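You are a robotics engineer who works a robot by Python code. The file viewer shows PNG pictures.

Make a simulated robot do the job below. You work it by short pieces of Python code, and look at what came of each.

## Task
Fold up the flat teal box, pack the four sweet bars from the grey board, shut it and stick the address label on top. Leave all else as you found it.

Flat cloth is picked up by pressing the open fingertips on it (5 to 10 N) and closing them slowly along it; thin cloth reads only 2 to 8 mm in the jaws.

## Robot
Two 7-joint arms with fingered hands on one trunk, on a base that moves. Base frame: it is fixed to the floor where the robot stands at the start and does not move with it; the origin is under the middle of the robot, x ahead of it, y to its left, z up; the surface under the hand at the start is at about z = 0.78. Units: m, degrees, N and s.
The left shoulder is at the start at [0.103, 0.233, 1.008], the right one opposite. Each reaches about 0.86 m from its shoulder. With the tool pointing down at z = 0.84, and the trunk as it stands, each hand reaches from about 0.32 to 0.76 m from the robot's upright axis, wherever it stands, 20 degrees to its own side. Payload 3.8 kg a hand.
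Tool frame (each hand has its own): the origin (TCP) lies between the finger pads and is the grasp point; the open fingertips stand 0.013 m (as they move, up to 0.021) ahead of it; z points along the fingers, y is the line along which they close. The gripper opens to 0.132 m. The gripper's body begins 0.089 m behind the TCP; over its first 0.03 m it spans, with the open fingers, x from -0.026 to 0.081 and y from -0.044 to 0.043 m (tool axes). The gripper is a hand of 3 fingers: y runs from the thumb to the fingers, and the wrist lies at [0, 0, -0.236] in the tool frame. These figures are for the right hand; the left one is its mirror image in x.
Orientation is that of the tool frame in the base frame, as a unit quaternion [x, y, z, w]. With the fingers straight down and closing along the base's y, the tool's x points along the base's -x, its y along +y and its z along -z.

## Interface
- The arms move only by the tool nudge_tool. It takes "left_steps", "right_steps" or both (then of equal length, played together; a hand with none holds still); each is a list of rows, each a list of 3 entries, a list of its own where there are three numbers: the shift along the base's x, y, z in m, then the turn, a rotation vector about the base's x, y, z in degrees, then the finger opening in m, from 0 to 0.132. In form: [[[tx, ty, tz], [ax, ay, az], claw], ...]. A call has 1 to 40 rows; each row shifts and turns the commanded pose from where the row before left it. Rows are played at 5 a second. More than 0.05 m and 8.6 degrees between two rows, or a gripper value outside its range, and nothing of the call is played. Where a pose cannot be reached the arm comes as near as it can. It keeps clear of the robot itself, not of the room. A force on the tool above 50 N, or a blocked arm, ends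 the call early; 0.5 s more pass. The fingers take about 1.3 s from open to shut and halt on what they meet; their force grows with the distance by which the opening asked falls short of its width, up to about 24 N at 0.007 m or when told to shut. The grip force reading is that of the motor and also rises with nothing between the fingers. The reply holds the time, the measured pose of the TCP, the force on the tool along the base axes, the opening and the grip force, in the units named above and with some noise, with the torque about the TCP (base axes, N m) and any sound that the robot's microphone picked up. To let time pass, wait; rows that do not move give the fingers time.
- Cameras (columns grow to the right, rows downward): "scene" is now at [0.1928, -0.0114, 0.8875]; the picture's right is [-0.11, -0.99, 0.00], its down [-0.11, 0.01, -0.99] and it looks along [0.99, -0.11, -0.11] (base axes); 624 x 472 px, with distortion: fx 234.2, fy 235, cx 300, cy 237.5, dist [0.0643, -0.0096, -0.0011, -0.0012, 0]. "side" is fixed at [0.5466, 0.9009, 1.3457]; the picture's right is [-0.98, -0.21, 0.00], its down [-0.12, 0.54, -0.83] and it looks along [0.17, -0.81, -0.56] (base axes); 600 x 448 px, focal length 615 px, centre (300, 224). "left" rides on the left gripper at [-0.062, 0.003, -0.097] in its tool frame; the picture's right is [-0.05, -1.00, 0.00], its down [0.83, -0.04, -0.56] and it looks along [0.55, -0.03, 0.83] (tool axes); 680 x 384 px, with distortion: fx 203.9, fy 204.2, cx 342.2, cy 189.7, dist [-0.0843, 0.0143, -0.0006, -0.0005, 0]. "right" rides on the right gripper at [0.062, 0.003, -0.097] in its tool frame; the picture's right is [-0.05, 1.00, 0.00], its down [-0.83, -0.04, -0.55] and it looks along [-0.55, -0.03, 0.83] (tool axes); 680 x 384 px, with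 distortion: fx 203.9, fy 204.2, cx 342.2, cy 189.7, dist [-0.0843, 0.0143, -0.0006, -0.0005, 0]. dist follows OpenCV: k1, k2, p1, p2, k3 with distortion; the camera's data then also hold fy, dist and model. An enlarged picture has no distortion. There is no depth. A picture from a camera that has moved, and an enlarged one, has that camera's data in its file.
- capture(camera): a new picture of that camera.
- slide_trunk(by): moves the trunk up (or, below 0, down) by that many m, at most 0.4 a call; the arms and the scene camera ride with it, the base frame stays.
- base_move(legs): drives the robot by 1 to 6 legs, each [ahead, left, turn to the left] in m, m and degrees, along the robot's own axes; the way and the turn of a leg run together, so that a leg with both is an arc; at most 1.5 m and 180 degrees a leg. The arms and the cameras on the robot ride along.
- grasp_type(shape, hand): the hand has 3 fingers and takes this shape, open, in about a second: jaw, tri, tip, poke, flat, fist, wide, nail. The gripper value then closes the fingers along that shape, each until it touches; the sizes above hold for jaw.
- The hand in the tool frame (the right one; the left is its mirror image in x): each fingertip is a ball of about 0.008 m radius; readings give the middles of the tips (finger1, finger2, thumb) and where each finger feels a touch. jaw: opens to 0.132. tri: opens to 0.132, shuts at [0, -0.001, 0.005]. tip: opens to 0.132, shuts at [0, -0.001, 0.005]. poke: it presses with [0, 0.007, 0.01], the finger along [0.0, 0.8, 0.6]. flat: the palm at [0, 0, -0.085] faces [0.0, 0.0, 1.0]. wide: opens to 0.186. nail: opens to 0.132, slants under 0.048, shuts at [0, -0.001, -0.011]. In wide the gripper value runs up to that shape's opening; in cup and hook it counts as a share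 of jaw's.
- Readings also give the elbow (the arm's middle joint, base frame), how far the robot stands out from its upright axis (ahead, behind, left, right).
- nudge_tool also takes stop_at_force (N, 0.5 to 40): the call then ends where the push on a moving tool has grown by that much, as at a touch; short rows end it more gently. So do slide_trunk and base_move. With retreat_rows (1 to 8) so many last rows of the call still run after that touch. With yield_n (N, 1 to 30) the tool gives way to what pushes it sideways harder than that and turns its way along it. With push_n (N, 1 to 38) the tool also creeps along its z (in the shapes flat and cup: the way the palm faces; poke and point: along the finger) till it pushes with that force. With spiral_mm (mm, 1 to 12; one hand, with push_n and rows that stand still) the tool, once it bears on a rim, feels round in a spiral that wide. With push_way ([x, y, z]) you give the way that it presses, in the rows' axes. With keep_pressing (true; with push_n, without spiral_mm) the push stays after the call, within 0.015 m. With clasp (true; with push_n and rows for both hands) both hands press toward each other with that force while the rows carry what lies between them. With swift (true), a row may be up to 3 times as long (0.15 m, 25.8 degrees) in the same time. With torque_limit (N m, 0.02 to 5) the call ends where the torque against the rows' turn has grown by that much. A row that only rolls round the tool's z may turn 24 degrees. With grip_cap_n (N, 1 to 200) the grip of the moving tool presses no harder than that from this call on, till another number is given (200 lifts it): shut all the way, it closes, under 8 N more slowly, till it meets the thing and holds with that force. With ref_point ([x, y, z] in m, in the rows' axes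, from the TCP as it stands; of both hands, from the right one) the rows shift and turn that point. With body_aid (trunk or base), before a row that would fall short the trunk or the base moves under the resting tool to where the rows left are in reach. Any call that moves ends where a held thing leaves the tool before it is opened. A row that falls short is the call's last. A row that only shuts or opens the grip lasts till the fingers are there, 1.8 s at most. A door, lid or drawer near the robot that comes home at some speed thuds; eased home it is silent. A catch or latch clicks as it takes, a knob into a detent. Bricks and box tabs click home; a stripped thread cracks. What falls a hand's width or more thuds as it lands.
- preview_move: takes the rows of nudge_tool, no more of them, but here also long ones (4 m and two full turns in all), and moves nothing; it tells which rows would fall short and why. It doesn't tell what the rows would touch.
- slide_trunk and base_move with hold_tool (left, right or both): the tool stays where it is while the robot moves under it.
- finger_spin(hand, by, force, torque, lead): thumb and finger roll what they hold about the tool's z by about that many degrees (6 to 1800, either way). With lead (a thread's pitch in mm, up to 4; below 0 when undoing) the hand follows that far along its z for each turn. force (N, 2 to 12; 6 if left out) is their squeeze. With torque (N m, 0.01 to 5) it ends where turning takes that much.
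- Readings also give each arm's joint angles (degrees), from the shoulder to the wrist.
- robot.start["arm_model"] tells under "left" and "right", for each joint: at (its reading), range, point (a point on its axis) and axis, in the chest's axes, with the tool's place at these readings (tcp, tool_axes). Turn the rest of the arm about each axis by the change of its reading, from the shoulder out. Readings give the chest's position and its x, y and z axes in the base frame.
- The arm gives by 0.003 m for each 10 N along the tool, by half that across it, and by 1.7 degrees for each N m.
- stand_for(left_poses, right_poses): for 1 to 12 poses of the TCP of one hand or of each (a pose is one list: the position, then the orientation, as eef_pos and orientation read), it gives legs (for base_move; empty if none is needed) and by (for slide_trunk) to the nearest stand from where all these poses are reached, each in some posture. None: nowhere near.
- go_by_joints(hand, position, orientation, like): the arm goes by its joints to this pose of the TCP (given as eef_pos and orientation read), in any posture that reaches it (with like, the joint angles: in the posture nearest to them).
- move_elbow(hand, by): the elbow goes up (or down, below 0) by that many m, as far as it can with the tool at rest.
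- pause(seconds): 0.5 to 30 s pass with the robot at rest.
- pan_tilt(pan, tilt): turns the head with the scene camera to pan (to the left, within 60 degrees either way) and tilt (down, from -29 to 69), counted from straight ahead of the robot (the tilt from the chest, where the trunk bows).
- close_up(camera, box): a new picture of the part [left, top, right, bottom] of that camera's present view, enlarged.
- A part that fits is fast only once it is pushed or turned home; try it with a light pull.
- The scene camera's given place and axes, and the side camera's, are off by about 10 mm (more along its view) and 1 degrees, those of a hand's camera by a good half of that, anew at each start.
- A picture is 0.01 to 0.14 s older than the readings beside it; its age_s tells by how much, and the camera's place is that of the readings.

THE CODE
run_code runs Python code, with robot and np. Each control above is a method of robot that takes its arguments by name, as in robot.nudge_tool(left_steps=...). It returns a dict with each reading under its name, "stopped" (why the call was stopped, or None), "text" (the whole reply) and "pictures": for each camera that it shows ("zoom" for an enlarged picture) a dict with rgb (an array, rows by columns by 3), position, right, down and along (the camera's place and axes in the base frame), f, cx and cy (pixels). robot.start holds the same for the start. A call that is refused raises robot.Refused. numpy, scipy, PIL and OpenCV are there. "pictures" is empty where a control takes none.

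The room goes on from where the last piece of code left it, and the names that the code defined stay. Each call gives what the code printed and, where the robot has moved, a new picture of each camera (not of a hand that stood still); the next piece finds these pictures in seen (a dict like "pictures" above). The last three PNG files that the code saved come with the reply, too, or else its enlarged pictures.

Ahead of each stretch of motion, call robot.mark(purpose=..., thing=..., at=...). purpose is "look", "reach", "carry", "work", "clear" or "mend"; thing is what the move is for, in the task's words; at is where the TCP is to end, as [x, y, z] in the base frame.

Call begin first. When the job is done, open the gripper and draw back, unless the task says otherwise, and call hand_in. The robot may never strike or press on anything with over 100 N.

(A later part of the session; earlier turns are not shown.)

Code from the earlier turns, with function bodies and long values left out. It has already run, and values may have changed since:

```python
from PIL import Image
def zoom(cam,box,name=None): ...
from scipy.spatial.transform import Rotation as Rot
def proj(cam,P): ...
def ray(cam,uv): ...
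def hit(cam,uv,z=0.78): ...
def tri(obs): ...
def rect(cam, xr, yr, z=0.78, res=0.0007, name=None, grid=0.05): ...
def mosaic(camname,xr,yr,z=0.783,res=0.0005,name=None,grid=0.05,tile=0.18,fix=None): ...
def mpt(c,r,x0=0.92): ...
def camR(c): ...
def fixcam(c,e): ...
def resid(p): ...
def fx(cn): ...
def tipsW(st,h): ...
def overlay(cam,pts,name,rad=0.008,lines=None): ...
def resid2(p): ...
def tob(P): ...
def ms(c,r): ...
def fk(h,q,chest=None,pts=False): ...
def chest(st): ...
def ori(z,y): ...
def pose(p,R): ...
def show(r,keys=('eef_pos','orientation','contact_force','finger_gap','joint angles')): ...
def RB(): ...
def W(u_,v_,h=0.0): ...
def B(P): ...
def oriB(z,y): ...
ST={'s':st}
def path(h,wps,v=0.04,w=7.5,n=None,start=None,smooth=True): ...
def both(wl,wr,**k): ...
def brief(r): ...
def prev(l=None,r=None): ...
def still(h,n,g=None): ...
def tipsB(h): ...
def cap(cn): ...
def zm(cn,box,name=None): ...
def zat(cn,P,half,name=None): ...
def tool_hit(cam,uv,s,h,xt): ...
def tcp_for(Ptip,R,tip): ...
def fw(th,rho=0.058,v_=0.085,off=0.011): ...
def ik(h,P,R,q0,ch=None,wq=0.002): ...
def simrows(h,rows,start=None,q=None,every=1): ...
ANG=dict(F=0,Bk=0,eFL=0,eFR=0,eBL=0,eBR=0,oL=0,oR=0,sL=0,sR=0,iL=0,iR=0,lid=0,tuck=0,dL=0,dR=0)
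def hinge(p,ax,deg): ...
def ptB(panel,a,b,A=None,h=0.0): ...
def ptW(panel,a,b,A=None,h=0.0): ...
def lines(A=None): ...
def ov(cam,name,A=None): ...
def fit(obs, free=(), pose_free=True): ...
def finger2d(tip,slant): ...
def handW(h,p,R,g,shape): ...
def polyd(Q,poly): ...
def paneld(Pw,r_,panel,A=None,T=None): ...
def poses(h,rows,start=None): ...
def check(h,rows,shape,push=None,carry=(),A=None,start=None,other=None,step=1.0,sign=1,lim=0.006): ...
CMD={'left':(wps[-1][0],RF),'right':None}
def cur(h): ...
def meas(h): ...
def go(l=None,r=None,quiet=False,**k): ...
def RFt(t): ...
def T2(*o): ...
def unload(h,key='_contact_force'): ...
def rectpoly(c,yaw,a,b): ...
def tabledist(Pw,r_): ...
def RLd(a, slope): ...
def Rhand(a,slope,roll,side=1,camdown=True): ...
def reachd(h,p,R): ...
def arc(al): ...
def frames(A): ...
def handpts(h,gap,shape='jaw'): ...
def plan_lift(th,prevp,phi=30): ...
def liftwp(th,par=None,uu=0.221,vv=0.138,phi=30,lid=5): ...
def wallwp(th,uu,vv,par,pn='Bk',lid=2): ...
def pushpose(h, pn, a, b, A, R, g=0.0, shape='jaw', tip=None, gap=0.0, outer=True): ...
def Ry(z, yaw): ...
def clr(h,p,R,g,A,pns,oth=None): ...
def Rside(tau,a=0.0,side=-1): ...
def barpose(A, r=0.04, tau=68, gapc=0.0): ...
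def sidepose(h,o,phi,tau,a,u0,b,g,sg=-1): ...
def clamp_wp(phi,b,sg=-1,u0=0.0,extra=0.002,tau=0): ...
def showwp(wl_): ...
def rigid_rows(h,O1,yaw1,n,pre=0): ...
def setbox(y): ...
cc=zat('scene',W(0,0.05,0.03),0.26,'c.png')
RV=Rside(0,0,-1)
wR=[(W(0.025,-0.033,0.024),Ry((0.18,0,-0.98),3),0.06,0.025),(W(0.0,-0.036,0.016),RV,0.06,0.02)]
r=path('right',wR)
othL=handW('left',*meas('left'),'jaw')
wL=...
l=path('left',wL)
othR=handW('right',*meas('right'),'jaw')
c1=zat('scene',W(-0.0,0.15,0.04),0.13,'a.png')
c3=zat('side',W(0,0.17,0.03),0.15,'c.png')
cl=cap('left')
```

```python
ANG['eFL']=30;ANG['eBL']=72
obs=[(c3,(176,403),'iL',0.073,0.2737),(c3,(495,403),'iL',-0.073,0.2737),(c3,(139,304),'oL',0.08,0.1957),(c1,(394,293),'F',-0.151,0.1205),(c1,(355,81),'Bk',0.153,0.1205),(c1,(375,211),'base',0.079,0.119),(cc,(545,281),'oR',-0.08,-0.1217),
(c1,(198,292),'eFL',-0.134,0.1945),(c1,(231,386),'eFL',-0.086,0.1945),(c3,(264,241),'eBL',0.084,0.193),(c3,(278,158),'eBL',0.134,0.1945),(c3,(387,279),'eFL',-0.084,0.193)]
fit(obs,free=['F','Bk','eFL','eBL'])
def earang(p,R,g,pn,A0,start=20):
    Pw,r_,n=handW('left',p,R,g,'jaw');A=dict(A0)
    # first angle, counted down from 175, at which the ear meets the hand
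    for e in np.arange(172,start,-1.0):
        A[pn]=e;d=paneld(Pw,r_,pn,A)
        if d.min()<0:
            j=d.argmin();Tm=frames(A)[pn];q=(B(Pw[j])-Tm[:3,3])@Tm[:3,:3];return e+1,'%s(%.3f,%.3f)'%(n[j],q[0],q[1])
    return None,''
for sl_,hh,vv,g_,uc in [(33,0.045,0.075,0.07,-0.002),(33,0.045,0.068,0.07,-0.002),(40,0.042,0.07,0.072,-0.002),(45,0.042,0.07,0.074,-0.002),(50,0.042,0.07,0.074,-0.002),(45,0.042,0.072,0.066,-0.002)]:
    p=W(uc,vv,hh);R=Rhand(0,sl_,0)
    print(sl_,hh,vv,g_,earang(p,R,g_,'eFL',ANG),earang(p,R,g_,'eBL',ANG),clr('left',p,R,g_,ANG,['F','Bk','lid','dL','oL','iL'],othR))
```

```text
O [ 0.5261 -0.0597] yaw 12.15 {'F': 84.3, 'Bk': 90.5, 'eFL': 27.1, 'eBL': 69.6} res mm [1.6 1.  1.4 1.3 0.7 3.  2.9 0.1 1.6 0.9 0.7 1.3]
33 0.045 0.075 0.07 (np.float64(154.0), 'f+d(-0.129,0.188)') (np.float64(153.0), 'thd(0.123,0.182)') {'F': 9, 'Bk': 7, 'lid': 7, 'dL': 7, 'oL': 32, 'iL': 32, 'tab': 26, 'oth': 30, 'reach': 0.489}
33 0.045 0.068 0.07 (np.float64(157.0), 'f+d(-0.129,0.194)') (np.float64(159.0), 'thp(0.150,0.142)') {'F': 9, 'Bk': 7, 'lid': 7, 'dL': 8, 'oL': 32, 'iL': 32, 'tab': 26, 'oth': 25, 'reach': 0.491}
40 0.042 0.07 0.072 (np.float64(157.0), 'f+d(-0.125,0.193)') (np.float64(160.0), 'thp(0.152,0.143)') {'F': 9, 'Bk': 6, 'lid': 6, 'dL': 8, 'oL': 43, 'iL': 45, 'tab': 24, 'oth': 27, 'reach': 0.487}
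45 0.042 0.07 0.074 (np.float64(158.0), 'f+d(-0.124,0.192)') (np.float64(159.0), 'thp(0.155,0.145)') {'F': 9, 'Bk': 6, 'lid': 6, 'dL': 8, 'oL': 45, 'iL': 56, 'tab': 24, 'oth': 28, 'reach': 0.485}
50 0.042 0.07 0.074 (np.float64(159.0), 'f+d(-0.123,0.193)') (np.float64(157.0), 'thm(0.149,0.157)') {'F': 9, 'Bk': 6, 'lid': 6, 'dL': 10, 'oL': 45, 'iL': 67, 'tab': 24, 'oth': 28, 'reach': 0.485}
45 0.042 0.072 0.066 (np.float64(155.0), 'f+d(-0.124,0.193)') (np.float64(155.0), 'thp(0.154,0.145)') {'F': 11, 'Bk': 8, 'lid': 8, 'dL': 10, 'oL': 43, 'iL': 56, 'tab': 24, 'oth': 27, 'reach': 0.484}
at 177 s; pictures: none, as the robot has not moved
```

```python
Rw=Rhand(0,38,0)
wL=[(W(-0.021,0.182,0.06),Rw,0.106,0.03),(W(-0.014,0.156,0.046),Rw,0.086,0.02),(W(-0.006,0.124,0.044),Rw,0.064,0.02),(W(-0.003,0.097,0.044),Rw,0.06,0.018),(W(-0.003,0.075,0.044),Rw,0.074,0.012)]
l=path('left',wL)
for p,R,g in poses('left',l):
    print(B(p).round(3),round(g,3),earang(p,R,g,'eFL',ANG,-10),earang(p,R,g,'eBL',ANG,-10),clr('left',p,R,g,ANG,['F','Bk','lid','dL','oL','iL'],othR))
simrows('left',l,every=3)
```

```text
[-0.02   0.186  0.069] 0.103 (np.float64(14.0), 'f-d(-0.137,0.189)') (None, '') {'F': 46, 'Bk': 63, 'lid': 71, 'dL': 46, 'oL': 47, 'iL': 49, 'tab': 51, 'oth': 139, 'reach': 0.442}
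[-0.02   0.175  0.053] 0.099 (np.float64(25.0), 'f+d(-0.139,0.163)') (np.float64(49.0), 'thd(0.131,0.185)') {'F': 34, 'Bk': 55, 'lid': 65, 'dL': 51, 'oL': 32, 'iL': 38, 'tab': 35, 'oth': 127, 'reach': 0.448}
[-0.014  0.156  0.046] 0.086 (np.float64(60.0), 'f+d(-0.131,0.149)') (np.float64(65.0), 'thd(0.124,0.172)') {'F': 21, 'Bk': 42, 'lid': 55, 'dL': 41, 'oL': 24, 'iL': 43, 'tab': 27, 'oth': 109, 'reach': 0.458}
[-0.009  0.136  0.044] 0.072 (np.float64(102.0), 'f+d(-0.128,0.150)') (np.float64(89.0), 'thd(0.122,0.164)') {'F': 21, 'Bk': 34, 'lid': 46, 'dL': 27, 'oL': 23, 'iL': 42, 'tab': 26, 'oth': 87, 'reach': 0.466}
[-0.005  0.117  0.044] 0.063 (np.float64(125.0), 'f+d(-0.127,0.161)') (np.float64(113.0), 'thd(0.122,0.164)') {'F': 22, 'Bk': 27, 'lid': 34, 'dL': 16, 'oL': 22, 'iL': 42, 'tab': 25, 'oth': 67, 'reach': 0.473}
[-0.003  0.099  0.044] 0.06 (np.float64(139.0), 'f+d(-0.127,0.173)') (np.float64(133.0), 'thd(0.122,0.170)') {'F': 15, 'Bk': 14, 'lid': 19, 'dL': 10, 'oL': 28, 'iL': 42, 'tab': 25, 'oth': 49, 'reach': 0.478}
[-0.003  0.086  0.044] 0.066 (np.float64(149.0), 'f+d(-0.127,0.181)') (np.float64(145.0), 'thd(0.122,0.175)') {'F': 11, 'Bk': 8, 'lid': 10, 'dL': 7, 'oL': 36, 'iL': 42, 'tab': 25, 'oth': 38, 'reach': 0.482}
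[-0.003  0.075  0.044] 0.074 (np.float64(157.0), 'f+d(-0.128,0.187)') (np.float64(154.0), 'thd(0.122,0.181)') {'F': 8, 'Bk': 7, 'lid': 7, 'dL': 7, 'oL': 41, 'iL': 42, 'tab': 25, 'oth': 32, 'reach': 0.485}
1 [ 70.  69. -86. 101. -36.  24.  10.] 0.0 0.0 [0.24 0.48 1.14] [0.43 0.3  0.99]
4 [ 72.  59. -87.  94. -44.  22.  19.] 0.0 0.0 [0.27 0.45 1.12] [0.45 0.25 0.97]
7 [ 75.  51. -88.  90. -51.  21.  28.] 0.0 0.0 [0.3  0.41 1.11] [0.47 0.21 0.97]
8 [ 75.  50. -88.  89. -52.  21.  30.] 0.0 0.0 [0.3  0.4  1.11] [0.47 0.2  0.97]
at 177 s; pictures: none, as the robot has not moved
```

```python
wL=[(W(-0.021,0.183,0.06),Rw,0.106,0.03),(W(-0.011,0.16,0.046),Rw,0.078,0.02),(W(-0.004,0.126,0.044),Rw,0.058,0.02),(W(-0.002,0.097,0.044),Rw,0.06,0.018),(W(-0.002,0.073,0.044),Rw,0.076,0.012)]
l=path('left',wL);l+=still('left',2,0.076)
robot.mark(purpose='mend',thing='left ears of the teal box (fold them in again)',at=list(map(float,wL[-1][0])))
go(l=l)
cl=cap('left');ov(cl,'l.png',dict(ANG,eFL=158,eBL=157))
c1=zat('scene',W(-0.0,0.08,0.04),0.13,'a.png')
```

```text
left B [0.0001 0.0729 0.0456] z [ 0.   -0.79 -0.62] y [-1. -0. -0.] F [-1.0, -1.2, -0.2] gap 0.0804 gf 8.4 q [ 82.  50. -97.  88. -34.  17.  17.]
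right B [-0.0008 -0.0304  0.0141] z [ 0.    0.01 -1.  ] y [-0.    1.    0.01] F [-4.9, 0.2, 23.4] gap 0.0583 gf 0.8 q [ 78.  32. -72.  71.  77. -80. -49.]
t 179.2 stopped None ['left_mean force: [0.38, 0.31, -0.43]', 'left_touch: [-, [0.0129, 0.0668, -0.012], [0.0049, -0.0598, 0.005]]', 'right_mean force: [-4.61, 0.42, 23.15]', 'right_still pressing with: 24', 'right_touch: [[0.013, 0.036, 0.013], [-0.0106, 0.0416, 0.0147], [0.0005, -0.0395, 0.013]]', "left joints allow a turn about the tool's z of: [210.0, -230.0]"]
at 179 s; pictures: scene, left, side, l.png, a.png
```

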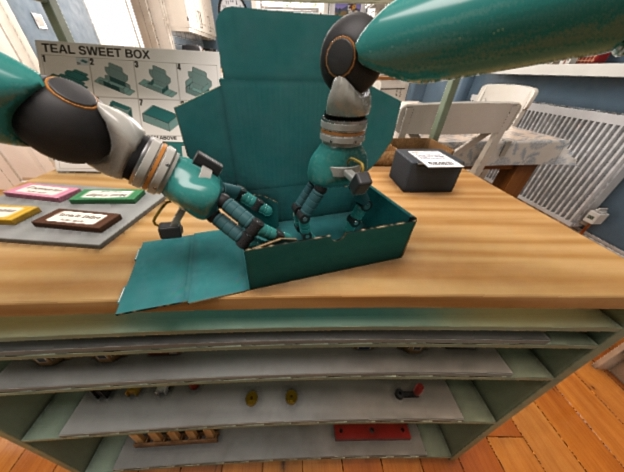

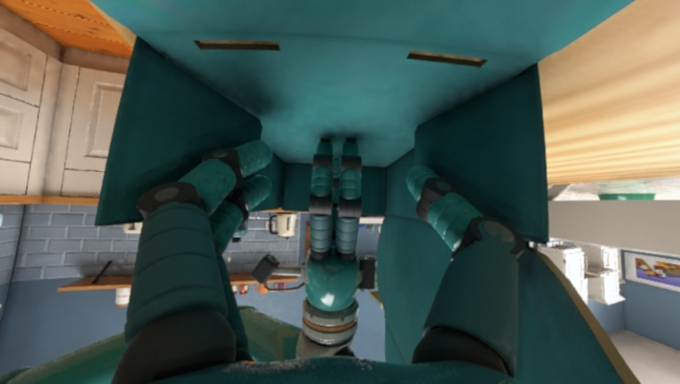

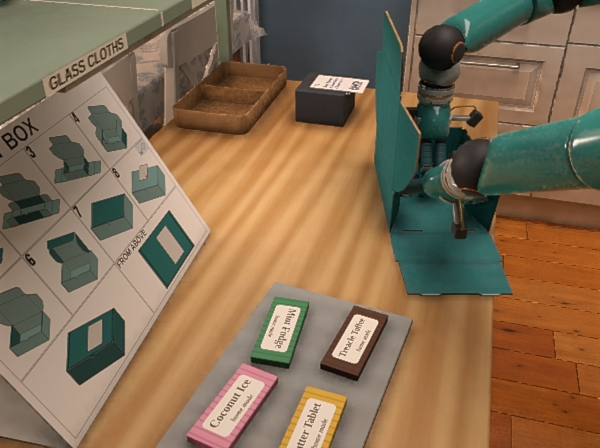

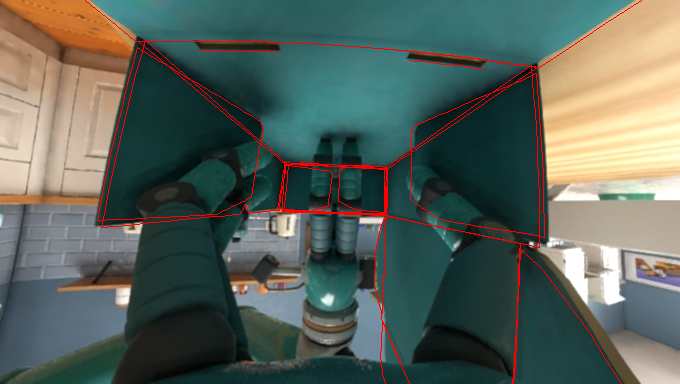

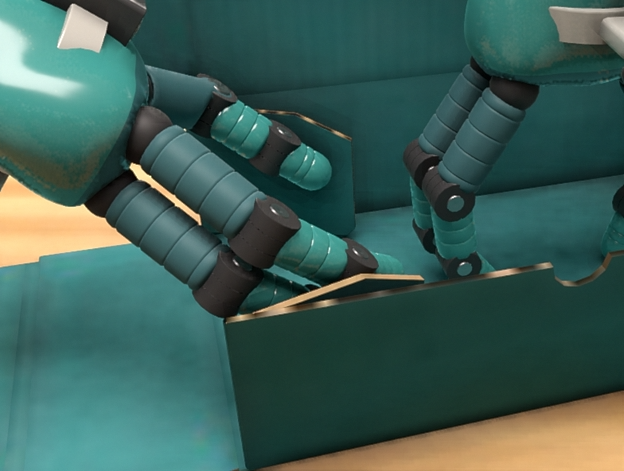

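```python
ANG['eFL']=88;ANG['eBL']=88
othR=handW('right',*meas('right'),'jaw')
SL=[(0,0,53,0.42,-0.065,0.263,0.13),(15,2,52,0.42,-0.063,0.261,0.13),(30,3,50,0.40,-0.061,0.259,0.13),(45,3,46,0.36,-0.058,0.258,0.128),(60,5,41,0.3,-0.047,0.258,0.12),(75,6,34,0.24,-0.028,0.258,0.11),(89,8,28,0.2,-0.012,0.258,0.1),(91,30,22,0.19,-0.004,0.258,0.095),(91,60,15,0.19,0,0.258,0.09),(91,90,8,0.19,0,0.257,0.09),(91,115,2,0.19,0,0.255,0.088),(91,138,-3,0.19,0,0.252,0.08)]
q=np.array(ST['s']['left_joint angles']);q=np.array([30,70,-70,100,-80,50,0.])
wS=[]
for s_ in SL:
    p,R,g,A,w_=sidepose('left',*s_,sg=1);wS.append((p,R,g));q,e1,e2=ik('left',p,R,q)
    print(s_[:2],B(p).round(3),w_,clr('left',p,R,g,A,['oL','F','Bk','lid','dL'],othR),q.round(),round(e1,4))
```

```text
(0, 0) [-0.067  0.311 -0.08 ] thm(-0.074,0.279) {'oL': 62, 'F': 136, 'Bk': 194, 'lid': 220, 'dL': 206, 'tab': 7, 'oth': 235, 'reach': 0.441} [  28.   69.  -69.  102. -111.   -9.  -34.] 0.0
(15, 2) [-0.065  0.309 -0.035] thm(-0.072,0.279) {'oL': 58, 'F': 132, 'Bk': 189, 'lid': 202, 'dL': 180, 'tab': 17, 'oth': 222, 'reach': 0.404} [ 32.  76. -71. 111. -75.  -7. -66.] 0.0
(30, 3) [-0.063  0.297  0.005] thm(-0.070,0.279) {'oL': 56, 'F': 119, 'Bk': 178, 'lid': 184, 'dL': 154, 'tab': 15, 'oth': 204, 'reach': 0.372} [  42.   81.  -78.  118.  -35.   -9. -101.] 0.0
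(45, 3) [-0.06   0.277  0.041] thd(-0.058,0.258) {'oL': 54, 'F': 99, 'Bk': 162, 'lid': 166, 'dL': 129, 'tab': 7, 'oth': 184, 'reach': 0.345} [  53.   83.  -82.  124.   14.  -13. -144.] 0.0
(60, 5) [-0.049  0.25   0.073] thd(-0.047,0.258) {'oL': 54, 'F': 85, 'Bk': 141, 'lid': 140, 'dL': 104, 'tab': 21, 'oth': 160, 'reach': 0.338} [  72.   82.  -92.  125.   43.  -19. -163.] 0.0
(75, 6) [-0.029  0.217  0.098] thd(-0.028,0.258) {'oL': 54, 'F': 83, 'Bk': 117, 'lid': 107, 'dL': 81, 'tab': 50, 'oth': 133, 'reach': 0.355} [  95.   74. -107.  122.   63.  -23. -170.] 0.0
(89, 8) [-0.013  0.181  0.112] thd(-0.012,0.258) {'oL': 54, 'F': 88, 'Bk': 100, 'lid': 81, 'dL': 58, 'tab': 72, 'oth': 103, 'reach': 0.383} [ 114.   61. -124.  115.   78.  -20. -172.] 0.0
(91, 30) [-0.005  0.153  0.115] thd(-0.004,0.258) {'oL': 54, 'F': 92, 'Bk': 91, 'lid': 71, 'dL': 27, 'tab': 82, 'oth': 75, 'reach': 0.406} [ 124.   48. -133.  110.   90.  -17. -172.] 0.001
(91, 60) [-0.001  0.127  0.105] thd(0.000,0.258) {'oL': 46, 'F': 84, 'Bk': 78, 'lid': 41, 'dL': 10, 'tab': 78, 'oth': 48, 'reach': 0.433} [ 119.   44. -123.  104.   90.  -32. -172.] 0.0018
(91, 90) [-0.001  0.115  0.083] thd(-0.000,0.257) {'oL': 34, 'F': 76, 'Bk': 69, 'lid': 22, 'dL': 9, 'tab': 63, 'oth': 25, 'reach': 0.456} [ 115.   38. -119.   99.   90.  -41. -172.] 0.0024
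(91, 115) [-0.001  0.116  0.064] thd(-0.000,0.255) {'oL': 35, 'F': 71, 'Bk': 68, 'lid': 17, 'dL': 12, 'tab': 49, 'oth': 18, 'reach': 0.473} [ 113.   33. -118.   95.   90.  -47. -172.] 0.0032
(91, 138) [-0.001  0.122  0.051] thd(-0.000,0.252) {'oL': 36, 'F': 66, 'Bk': 68, 'lid': 17, 'dL': 13, 'tab': 37, 'oth': 20, 'reach': 0.484} [ 112.   30. -118.   92.   90.  -51. -172.] 0.0041
at 179 s; pictures: none, as the robot has not moved
```

```python
def sidepose2(o,phi,tau,a,roll,u0,b,g,gap=0.0):
    A=dict(ANG);A['oL']=o;A['sL']=phi/2;A['iL']=phi/2
    if o>80: A['eBL']=A['eFL']=90
    R=Rside(tau,a,1)*Rot.from_euler('z',roll,degrees=True);p,w_=pushpose('left','iL',u0,b,A,R,g=g,tip=2,gap=gap)
    return p,R,g,A,w_
print((RB().inv()*Rside(52,0,1)*Rot.from_euler('z',-90,degrees=True)).apply(np.eye(3)).round(2))
SL=[(0,0,56,0.15,-62,-0.065,0.263,0.13),(15,2,55,0.15,-60,-0.063,0.261,0.13),(30,3,52,0.14,-54,-0.059,0.259,0.13),(45,3,47,0.12,-44,-0.05,0.258,0.128),(60,5,41,0.1,-32,-0.038,0.258,0.12),(75,6,34,0.1,-20,-0.024,0.258,0.11),(89,8,28,0.11,-10,-0.012,0.258,0.1),(91,30,22,0.14,-4,-0.005,0.258,0.095),(91,60,15,0.17,0,-0.002,0.258,0.09),(91,90,8,0.19,0,0,0.257,0.09),(91,115,2,0.19,0,0,0.255,0.088),(91,138,-3,0.19,0,0,0.252,0.08)]
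q=np.array(ST['s']['left_joint angles'])
wS=[]
for s_ in SL:
    p,R,g,A,w_=sidepose2(*s_);wS.append((p,R,g));q,e1,e2=ik('left',p,R,q)
    print(s_[:2],B(p).round(3),w_,clr('left',p,R,g,A,['oL','F','Bk','lid','dL'],othR),q.round(),round(e1,4),(p-0.236*R.apply([0,0,1])).round(2))
```

```text
[[-0.   -0.62  0.79]
 [-1.    0.   -0.  ]
 [ 0.   -0.79 -0.62]]
(0, 0) [-0.129  0.278 -0.054] thm(-0.068,0.281) {'oL': 61, 'F': 136, 'Bk': 194, 'lid': 219, 'dL': 205, 'tab': 7, 'oth': 234, 'reach': 0.418} [ 40.  74. -84. 108.  18.  12. -95.] 0.0 [0.27 0.37 0.86]
(15, 2) [-0.126  0.277 -0.011] thd(-0.066,0.277) {'oL': 58, 'F': 132, 'Bk': 189, 'lid': 201, 'dL': 178, 'tab': 19, 'oth': 221, 'reach': 0.385} [ 44.  79. -84. 115.  11.   8. -87.] 0.0 [0.27 0.36 0.91]
(30, 3) [-0.118  0.27   0.023] thd(-0.061,0.276) {'oL': 55, 'F': 119, 'Bk': 176, 'lid': 182, 'dL': 151, 'tab': 53, 'oth': 203, 'reach': 0.359} [ 56.  83. -92. 121.  -6.   4. -70.] 0.0 [0.28 0.35 0.95]
(45, 3) [-0.1    0.258  0.051] thd(-0.050,0.258) {'oL': 54, 'F': 102, 'Bk': 156, 'lid': 160, 'dL': 123, 'tab': 83, 'oth': 183, 'reach': 0.348} [  82.   82. -113.  123.  -22.    2.  -55.] 0.0 [0.31 0.33 0.99]
(60, 5) [-0.074  0.24   0.077] thd(-0.038,0.258) {'oL': 54, 'F': 89, 'Bk': 134, 'lid': 133, 'dL': 95, 'tab': 54, 'oth': 159, 'reach': 0.352} [ 105.   74. -131.  122.  -33.    2.  -44.] 0.0 [0.35 0.3  1.04]
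(75, 6) [-0.046  0.213  0.098] thd(-0.024,0.258) {'oL': 54, 'F': 85, 'Bk': 114, 'lid': 103, 'dL': 76, 'tab': 52, 'oth': 133, 'reach': 0.368} [ 114.   66. -132.  118.  -75.    8.   -3.] 0.0 [0.39 0.26 1.08]
(89, 8) [-0.023  0.179  0.111] thd(-0.012,0.258) {'oL': 54, 'F': 88, 'Bk': 100, 'lid': 81, 'dL': 62, 'tab': 73, 'oth': 103, 'reach': 0.393} [ 117.   59. -128.  112.  -77.   17.   -5.] 0.0 [0.42 0.21 1.1 ]
(91, 30) [-0.01   0.153  0.115] thd(-0.005,0.258) {'oL': 54, 'F': 91, 'Bk': 92, 'lid': 72, 'dL': 26, 'tab': 81, 'oth': 75, 'reach': 0.412} [ 118.   52. -125.  108.  -81.   25.   -2.] 0.0 [0.43 0.17 1.11]
(91, 60) [-0.003  0.127  0.105] thd(-0.002,0.258) {'oL': 46, 'F': 82, 'Bk': 80, 'lid': 41, 'dL': 9, 'tab': 78, 'oth': 49, 'reach': 0.435} [ 118.   44. -122.  102.  -83.   33.    0.] 0.0 [0.44 0.11 1.11]
(91, 90) [-0.001  0.115  0.083] thd(-0.000,0.257) {'oL': 34, 'F': 76, 'Bk': 69, 'lid': 22, 'dL': 9, 'tab': 63, 'oth': 25, 'reach': 0.456} [ 116.   37. -121.   97.  -84.   40.    3.] 0.0 [0.45 0.07 1.1 ]
(91, 115) [-0.001  0.116  0.064] thd(-0.000,0.255) {'oL': 35, 'F': 71, 'Bk': 68, 'lid': 17, 'dL': 12, 'tab': 49, 'oth': 18, 'reach': 0.473} [ 115.   32. -120.   92.  -83.   45.    2.] 0.0 [0.46 0.05 1.08]
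(91, 138) [-0.001  0.122  0.051] thd(-0.000,0.252) {'oL': 36, 'F': 66, 'Bk': 68, 'lid': 17, 'dL': 13, 'tab': 37, 'oth': 20, 'reach': 0.484} [ 113.   29. -120.   89.  -83.   50.    1.] 0.0 [0.46 0.04 1.07]
at 179 s; pictures: none, as the robot has not moved
```

```python
wA=[(W(-0.003,0.10,0.045),Rw,0.062,0.022),(W(-0.008,0.15,0.05),Rw,0.062,0.03),(W(-0.04,0.215,0.058),Rside(53,0.05,1)*Rot.from_euler('z',-83,degrees=True),0.085,0.04)]
l=path('left',wA)
for p,R,g in poses('left',l):
    print(B(p).round(3),round(g,3),clr('left',p,R,g,ANG,['F','Bk','lid','dL','oL','iL'],othR))
robot.mark(purpose='reach',thing='left side flap of the teal box',at=list(map(float,wS[0][0])))
go(l=l)
c1=zat('scene',W(-0.0,0.12,0.04),0.13,'a.png')
c3=zat('side',W(0,0.17,0.03),0.15,'c.png')
cl=cap('left');ov(cl,'l.png')
```

```text
[-0.003  0.093  0.045] 0.065 {'F': 14, 'Bk': 10, 'lid': 14, 'dL': 7, 'oL': 32, 'iL': 43, 'tab': 26, 'oth': 43, 'reach': 0.48}
[-0.004  0.118  0.046] 0.062 {'F': 24, 'Bk': 27, 'lid': 34, 'dL': 14, 'oL': 25, 'iL': 45, 'tab': 28, 'oth': 65, 'reach': 0.473}
[-0.008  0.148  0.05 ] 0.062 {'F': 31, 'Bk': 42, 'lid': 52, 'dL': 32, 'oL': 28, 'iL': 48, 'tab': 31, 'oth': 94, 'reach': 0.463}
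[-0.019  0.18   0.053] 0.073 {'F': 43, 'Bk': 66, 'lid': 75, 'dL': 55, 'oL': 29, 'iL': 33, 'tab': 32, 'oth': 128, 'reach': 0.444}
[-0.04   0.215  0.058] 0.085 {'F': 76, 'Bk': 102, 'lid': 109, 'dL': 82, 'oL': 38, 'iL': 32, 'tab': 41, 'oth': 162, 'reach': 0.418}
left B [-0.0385  0.2174  0.0589] z [ 0.06 -0.8  -0.6 ] y [-0.99  0.03 -0.13] F [0.4, -0.1, -0.4] gap 0.0818 gf 0.1 q [ 67.  74. -87. 107. -36.  19.  -0.]
right B [-0.0007 -0.0305  0.0143] z [ 0.    0.01 -1.  ] y [-0.    1.    0.01] F [-4.0, 0.3, 23.1] gap 0.0578 gf 0.5 q [ 78.  32. -72.  71.  77. -80. -49.]
t 180.9 stopped None ['right_still pressing with: 24', 'right_touch: [[0.0131, 0.036, 0.0146], [-0.0101, 0.0424, 0.0135], [0.0007, -0.0403, 0.0135]]', "left joints allow a turn about the tool's z of: [200.0, -250.0]"]
at 181 s; pictures: scene, left, side, a.png, c.png, l.png
```

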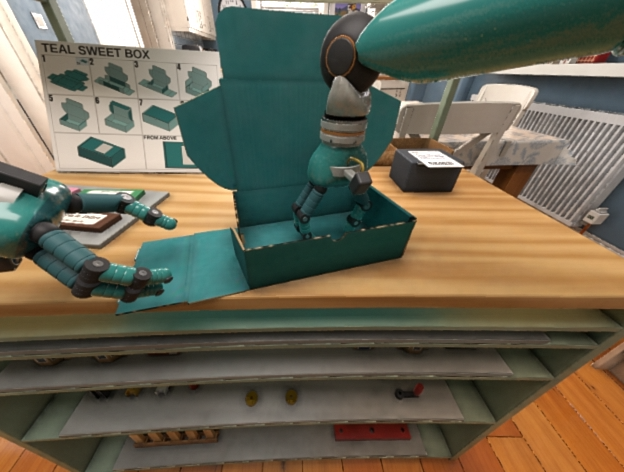

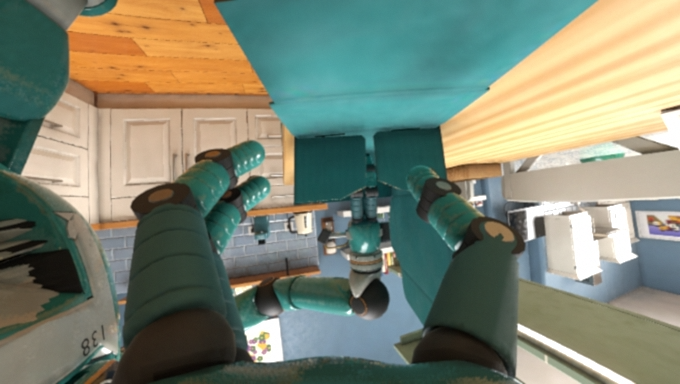

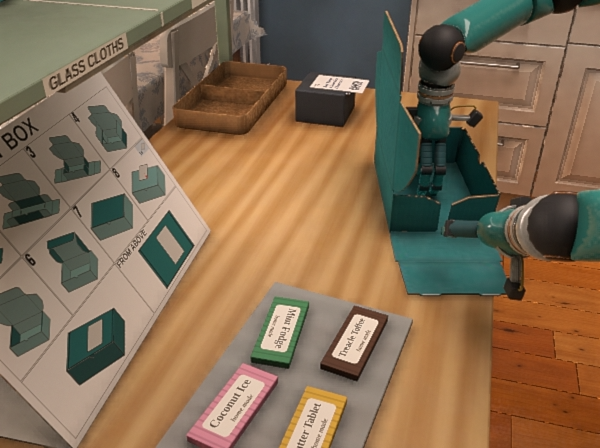

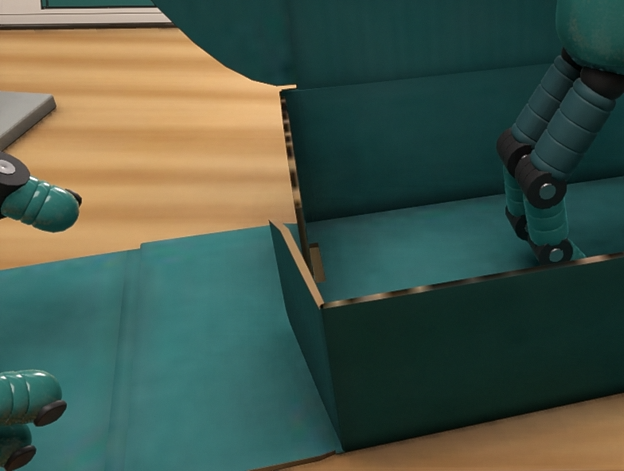

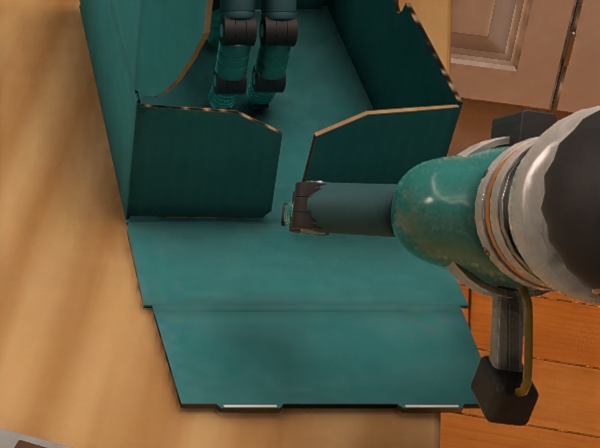

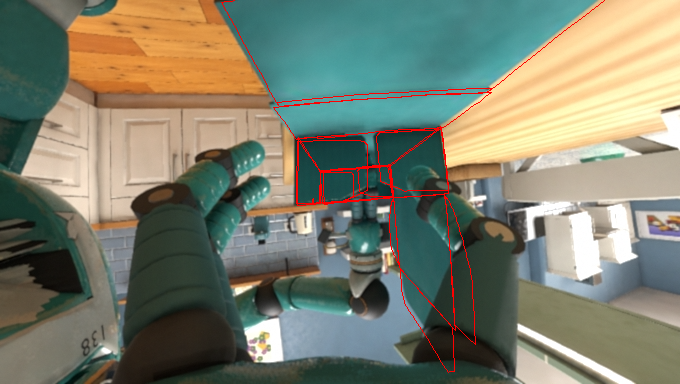

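```python
obs=[(c3,(180,403),'iL',0.073,0.2737),(c3,(142,305),'oL',0.08,0.1957),(c1,(324,305),'F',-0.151,0.1205),(c1,(281,90),'Bk',0.153,0.1205),(c1,(141,243),'oL',0.08,0.1957),(cc,(545,281),'oR',-0.08,-0.1217),(c1,(271,222),'eFL',-0.134,0.1945),(c3,(314,135),'eFL',-0.134,0.1945),(c3,(281,131),'eBL',0.134,0.1945),(c3,(462,104),'F',-0.151,0.1205),(cl,(270,104),'oL',-0.08,0.1957),(cl,(490,89),'oL',0.08,0.1957)]
fit(obs,free=['F','Bk','eFL','eBL'])
othR=handW('right',*meas('right'),'jaw')
wS=[];AS=[]
for s_ in SL:
    p,R,g,A,w_=sidepose2(*s_);wS.append((p,R,g));AS.append(A)
p0,R0_,g0=wS[0]
def Bd(du,dv,dh): return RB().apply([du,dv,dh])
wA=[(p0+Bd(0.012,0.012,0.092),Rside(55,0.11,1)*Rot.from_euler('z',-70,degrees=True),0.122,0.045),(p0+Bd(-0.018,0.03,0.04),R0_,0.13,0.04),(p0+Bd(-0.018,0.026,-0.004),R0_,0.13,0.035),(p0+Bd(-0.002,0.002,-0.008),R0_,0.13,0.015)]
l=path('left',wA)
for p,R,g in poses('left',l):
    print(B(p).round(3),round(g,3),B(p+R.apply([0,-g/2-0.0085,0.004])).round(3),clr('left',p,R,g,ANG,['F','oL','iL'],othR))
l2=path('left',[(w_[0],w_[1],w_[2],0.025) for w_ in wS],start=poses('left',l)[-1]);print(len(l),len(l2))
prev(l=l+l2)
```

```text
O [ 0.5256 -0.0595] yaw 12.16 {'F': 85.2, 'Bk': 91.1, 'eFL': 79.5, 'eBL': 92.3} res mm [1.9 2.  0.9 0.  1.6 3.2 1.9 2.1 0.1 1.8 2.3 2.1]
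[-0.073  0.25   0.055] 0.099 [-0.016  0.243  0.064] {'F': 121, 'oL': 70, 'iL': 51, 'tab': 58, 'oth': 196, 'reach': 0.389}
[-0.101  0.277  0.046] 0.112 [-0.039  0.268  0.062] {'F': 144, 'oL': 85, 'iL': 53, 'tab': 56, 'oth': 222, 'reach': 0.372}
[-0.124  0.294  0.033] 0.123 [-0.058  0.283  0.056] {'F': 154, 'oL': 94, 'iL': 47, 'tab': 51, 'oth': 240, 'reach': 0.364}
[-0.144  0.306  0.001] 0.128 [-0.079  0.293  0.03 ] {'F': 163, 'oL': 92, 'iL': 26, 'tab': 41, 'oth': 255, 'reach': 0.372}
[-0.147  0.307 -0.035] 0.13 [-0.083  0.293 -0.003] {'F': 163, 'oL': 88, 'iL': 12, 'tab': 33, 'oth': 262, 'reach': 0.396}
[-0.147  0.304 -0.059] 0.13 [-0.083  0.289 -0.027] {'F': 161, 'oL': 87, 'iL': 21, 'tab': 32, 'oth': 264, 'reach': 0.414}
[-0.142  0.295 -0.061] 0.13 [-0.077  0.28  -0.029] {'F': 152, 'oL': 79, 'iL': 17, 'tab': 24, 'oth': 255, 'reach': 0.417}
[-0.131  0.28  -0.062] 0.13 [-0.067  0.266 -0.03 ] {'F': 139, 'oL': 66, 'iL': 8, 'tab': 10, 'oth': 240, 'reach': 0.421}
8 16
24 every row is in reach
left fingertips at the last pose, as now bent (base frame): [[0.503, 0.112, 0.835], [0.48, 0.107, 0.83], [0.512, 0.011, 0.828]]
at 181 s; pictures: scene, side
```

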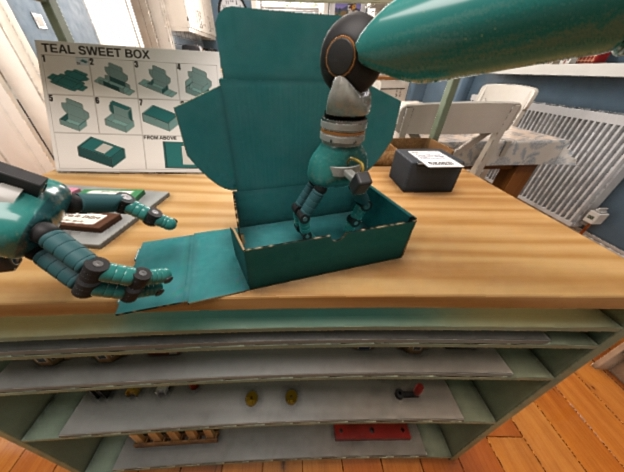

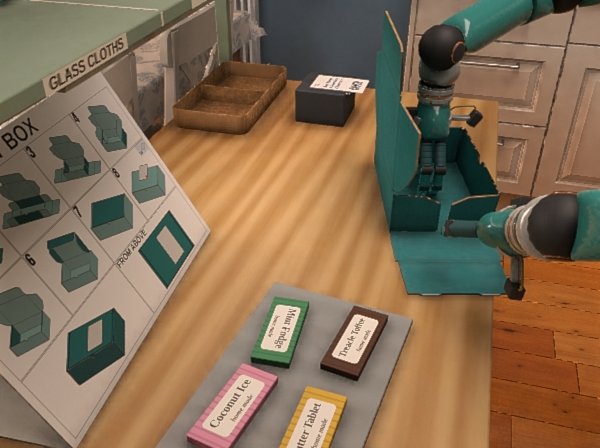

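```python
robot.mark(purpose='reach',thing='left side flap of the teal box (thumb under its corner)',at=list(map(float,wA[-1][0])))
go(l=l,quiet=True)
robot.mark(purpose='work',thing='left side wall of the teal box (fold it up)',at=list(map(float,wS[2][0])))
l2=path('left',[(w_[0],w_[1],w_[2],0.018) for w_ in wS[:3]])
go(l=l2)
c1=zat('scene',W(-0.03,0.19,0.05),0.16,'a.png');ov(c1,'a.png',AS[2])
c3=zat('side',W(0,0.19,0.05),0.17,'c.png');ov(c3,'c.png',AS[2])
```

```text
left B [-0.116   0.2702  0.0239] z [ 0.14 -0.78 -0.61] y [-0.8   0.27 -0.53] F [0.1, 1.0, -0.4] gap 0.1302 gf 0.0 q [ 48.  83. -82. 121. -44.   6. -33.]
right B [-0.0001 -0.0309  0.0143] z [ 0.    0.01 -1.  ] y [-0.    1.    0.01] F [-3.8, -0.5, 23.3] gap 0.0578 gf 0.1 q [ 78.  32. -72.  71.  77. -80. -49.]
t 184.4 stopped None ['left_touch: [-, -, [0.0051, -0.083, 0.0071]]', 'right_still pressing with: 24', 'right_touch: [[0.0128, 0.0364, 0.0139], [-0.0097, 0.0414, 0.0144], [0.0016, -0.0402, 0.0121]]', "left joints allow a turn about the tool's z of: [170.0, -320.0]"]
at 184 s; pictures: scene, left, side, a.png, c.png
```

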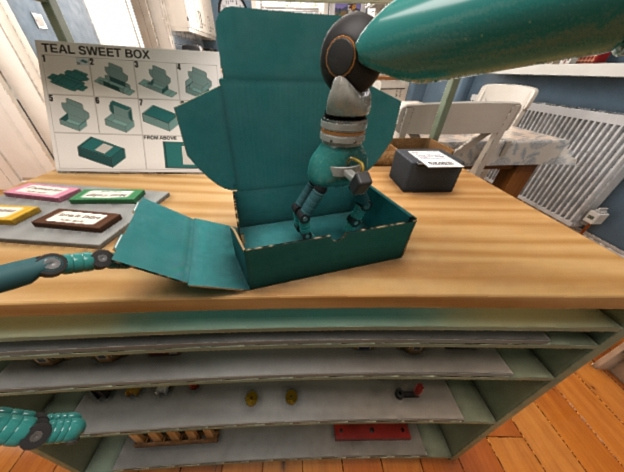

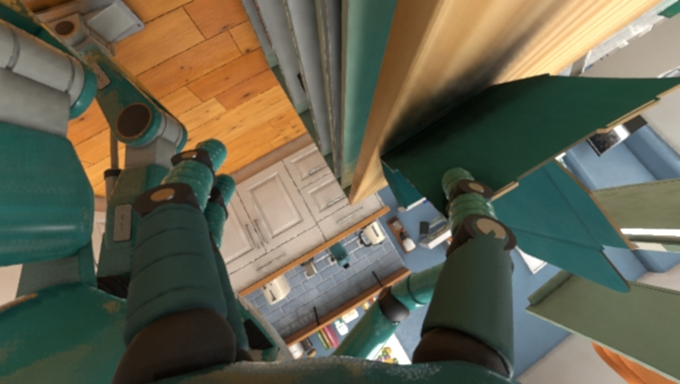

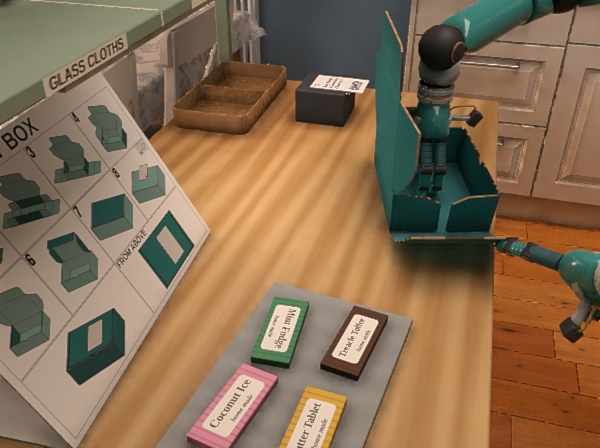

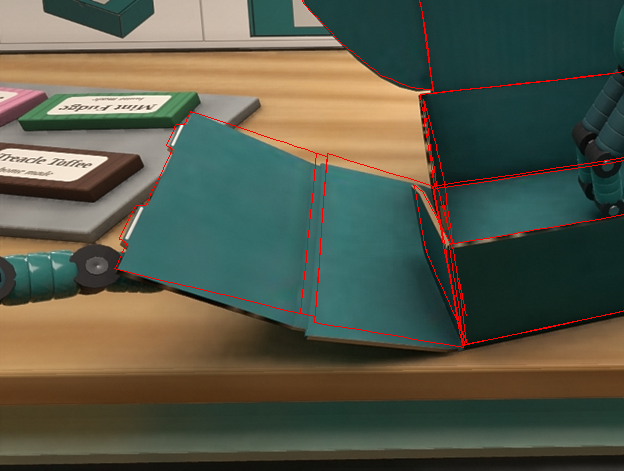

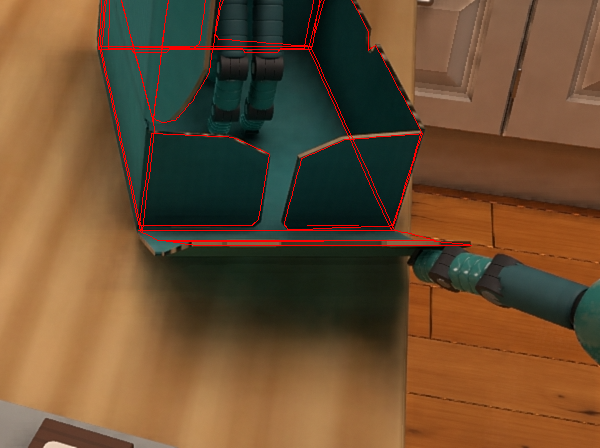

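```python
robot.mark(purpose='work',thing='left side wall of the teal box (fold it up and roll it over)',at=list(map(float,wS[8][0])))
l2=path('left',[(w_[0],w_[1],w_[2],0.022) for w_ in wS[3:9]]);print(len(l2))
go(l=l2)
c1=zat('scene',W(-0.03,0.12,0.08),0.16,'a.png');ov(c1,'a.png',AS[8])
c3=zat('side',W(0,0.12,0.07),0.17,'c.png');ov(c3,'c.png',AS[8])
```

```text
11
left off target by [ 1.9 -0.5  2.6]
left B [-0.0009  0.1261  0.1072] z [ 0.17 -0.26 -0.95] y [ 0.    0.96 -0.26] F [0.3, 1.4, 1.1] gap 0.0579 gf 0.0 q [ 126.   37. -135.  102.  -69.   21.   -7.]
right B [ 0.0023 -0.0309  0.0142] z [ 0.01  0.01 -1.  ] y [0.   1.   0.01] F [-0.6, -0.8, 24.6] gap 0.0579 gf 0.4 q [ 78.  32. -72.  70.  76. -79. -49.]
t 187.1 stopped None ['left_touch: [-, -, [0.0048, -0.0388, 0.0141]]', 'right_still pressing with: 24', 'right_touch: [[0.0137, 0.0356, 0.0146], [-0.0098, 0.0407, 0.013], [0.003, -0.0402, 0.0127]]', "left joints allow a turn about the tool's z of: [170.0, -200.0]"]
at 187 s; pictures: scene, left, side, a.png, c.png
```

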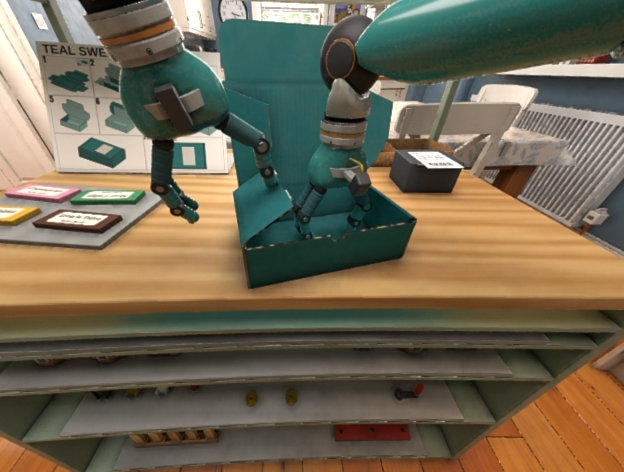

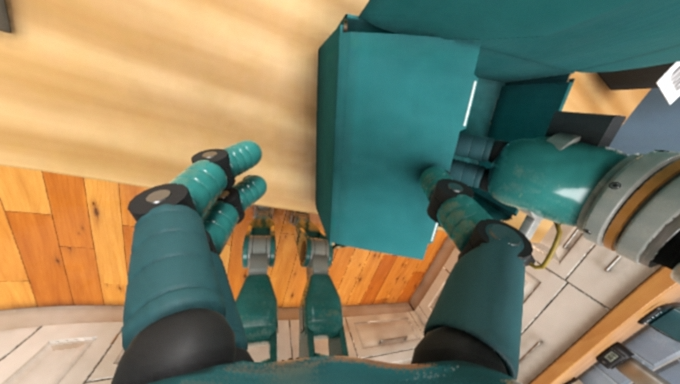

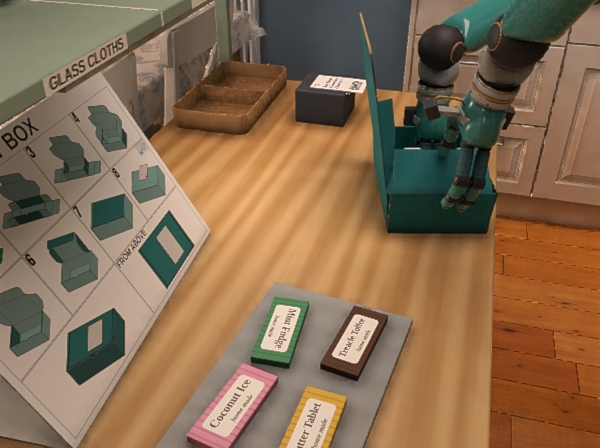

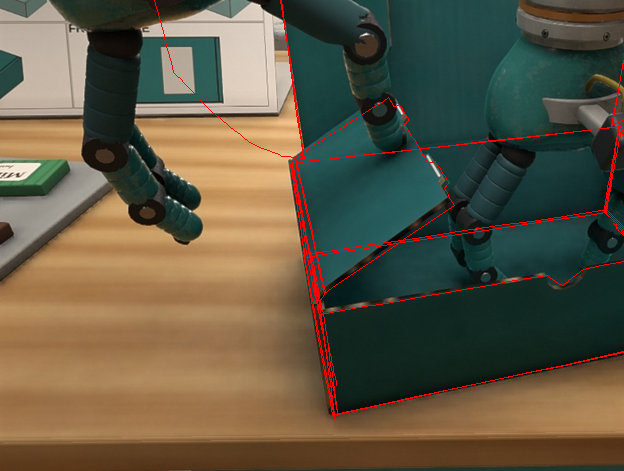

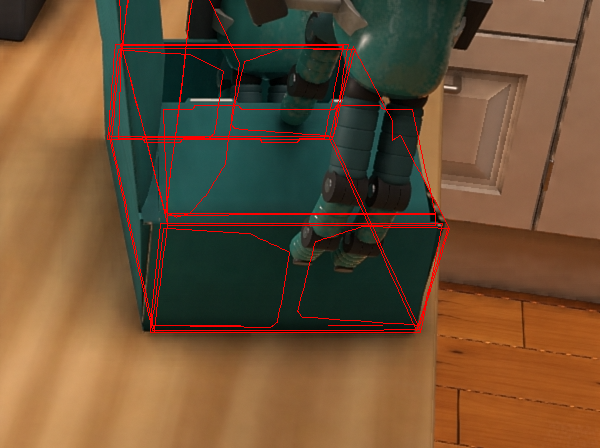

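```python
print(ST['s']['left_fingertips'],tipsB('left'))
c1=zat('scene',W(0.04,0.08,0.14),0.13,'a.png')
c3=zat('side',W(0.05,0.08,0.14),0.16,'c.png')
cr=cap('right');Image.fromarray(cr['rgb']).save('r.png')
```

```text
[[-0.0118, 0.0392, 0.0064], [0.0118, 0.0385, 0.0056], [0.0003, -0.0354, 0.004]] [[ 0.012   0.1627  0.0928]
 [-0.0114  0.1613  0.0897]
 [-0.0007  0.0909  0.1127]]
at 187 s; pictures: a.png, c.png, r.png
```

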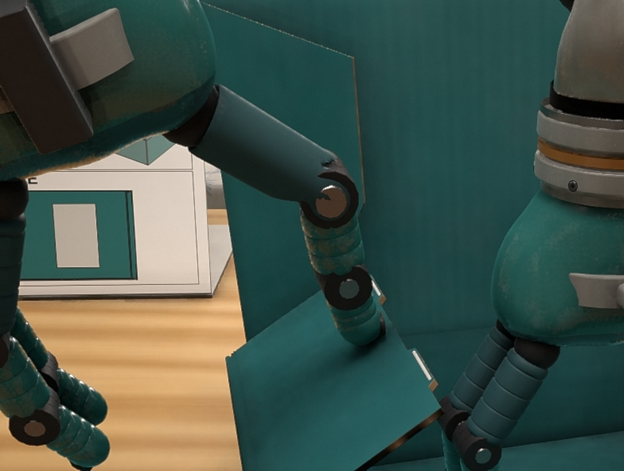

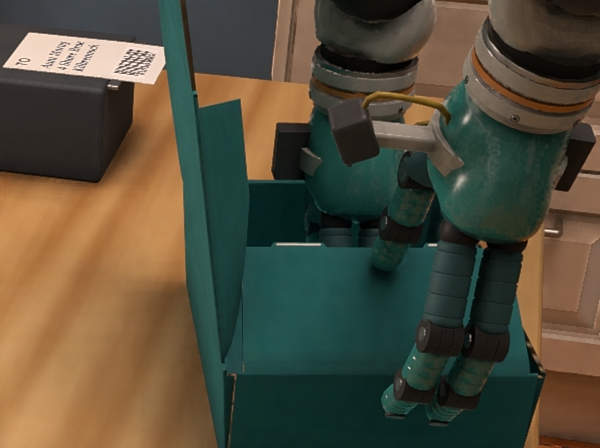

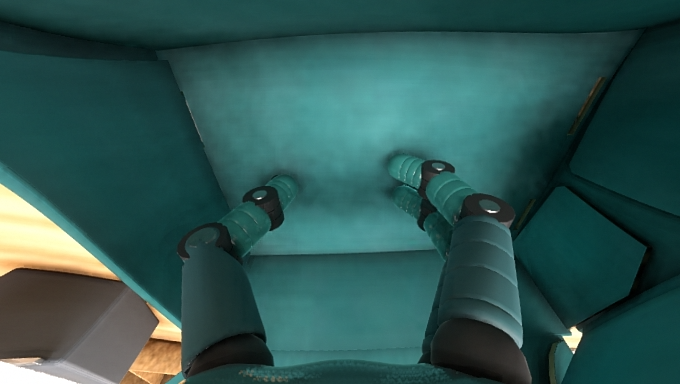

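```python
ANG['dL']=145;ANG['lid']=-8
def clampL(phi,b,u0=-0.002,extra=0.002,tau=0,a=0.22,dh=0.0):
    A=dict(ANG);A['oL']=90;A['sL']=phi/2;A['iL']=phi/2;A['eFL']=A['eBL']=90
    t=ptB('iL',u0,b,A,h=-0.012);vo=0.1335+extra
    g=abs(vo-t[1])-0.016;R=Rside(tau,a,1)
    return (tcp_for(W(u0,(vo+t[1])/2,t[2]+dh),R,[0,0,0.005]),R,float(max(g,0))),A
wQ=[]
for phi,b,ex,tau in [(92,0.252,0.008,7),(120,0.252,0.004,3),(140,0.252,0.002,0),(155,0.25,0.001,0),(163,0.248,0.0,0)]:
    w_,A=clampL(phi,b,extra=ex,tau=tau);wQ.append(w_+(0.02,))
    print(phi,B(w_[0]).round(3),round(w_[2],3),clr('left',*w_,dict(A,lid=0,dL=90),['oL','iL','sL','F','Bk','lid','dL'],othR))
l=path('left',wQ);print(len(l));print([round(x[2],3) for x in l])
```

```text
92 [-0.003  0.105  0.09 ] 0.058 {'oL': 9, 'iL': 4, 'sL': 9, 'F': 64, 'Bk': 61, 'lid': 21, 'dL': -7, 'tab': 72, 'oth': 28, 'reach': 0.459}
120 [-0.003  0.103  0.064] 0.053 {'oL': 4, 'iL': 2, 'sL': 5, 'F': 57, 'Bk': 60, 'lid': 20, 'dL': -17, 'tab': 49, 'oth': 21, 'reach': 0.475}
140 [-0.003  0.106  0.047] 0.043 {'oL': 1, 'iL': 0, 'sL': 4, 'F': 55, 'Bk': 60, 'lid': 20, 'dL': -15, 'tab': 34, 'oth': 15, 'reach': 0.485}
155 [-0.003  0.11   0.039] 0.032 {'oL': 1, 'iL': 0, 'sL': 12, 'F': 56, 'Bk': 59, 'lid': 20, 'dL': -17, 'tab': 26, 'oth': 16, 'reach': 0.485}
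163 [-0.003  0.113  0.037] 0.025 {'oL': 0, 'iL': 0, 'sL': 12, 'F': 55, 'Bk': 59, 'lid': 20, 'dL': -14, 'tab': 23, 'oth': 19, 'reach': 0.484}
5
[0.071, 0.057, 0.053, 0.044, 0.025]
at 187 s; pictures: none, as the robot has not moved
```

```python
l=path('left',wQ,n=9);l+=still('left',1,l[-1][2])
robot.mark(purpose='work',thing='left inner wall of the teal box (roll it down inside)',at=list(map(float,wQ[-1][0])))
go(l=l,grip_cap_n=24)
print(ST['s']['left_fingertips'],tipsB('left'))
c1=zat('scene',W(0.0,0.1,0.07),0.12,'a.png')
c3=zat('side',W(0.02,0.1,0.09),0.17,'c.png')
cr=cap('right');Image.fromarray(cr['rgb']).save('r.png')
```

```text
left B [-0.0028  0.1128  0.0378] z [ 0.23 -0.01 -0.97] y [-0.    1.   -0.01] F [0.8, -3.1, -0.3] gap 0.0398 gf 5.3 q [ 117.   25. -129.   90.  -82.   38.    6.]
right B [ 0.0023 -0.0311  0.0142] z [ 0.01  0.01 -1.  ] y [0.   1.   0.01] F [-0.9, -0.8, 24.6] gap 0.0579 gf 0.4 q [ 78.  32. -72.  70.  76. -79. -49.]
t 189.9 stopped None ['left_touch: [-, -, [0.0002, -0.023, 0.0066]]', 'right_still pressing with: 24', 'right_touch: [[0.0141, 0.0358, 0.0133], [-0.0105, 0.0409, 0.0138], [0.0029, -0.0412, 0.0131]]', "left joints allow a turn about the tool's z of: [170.0, -180.0]"]
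[[-0.0121, 0.0235, 0.0046], [0.0121, 0.0236, 0.0043], [-0.0002, -0.0297, 0.003]] [[ 0.01    0.1363  0.0359]
 [-0.0137  0.1364  0.0307]
 [-0.002   0.0831  0.0351]]
at 192 s; pictures: scene, left, side, a.png, c.png, r.png
```

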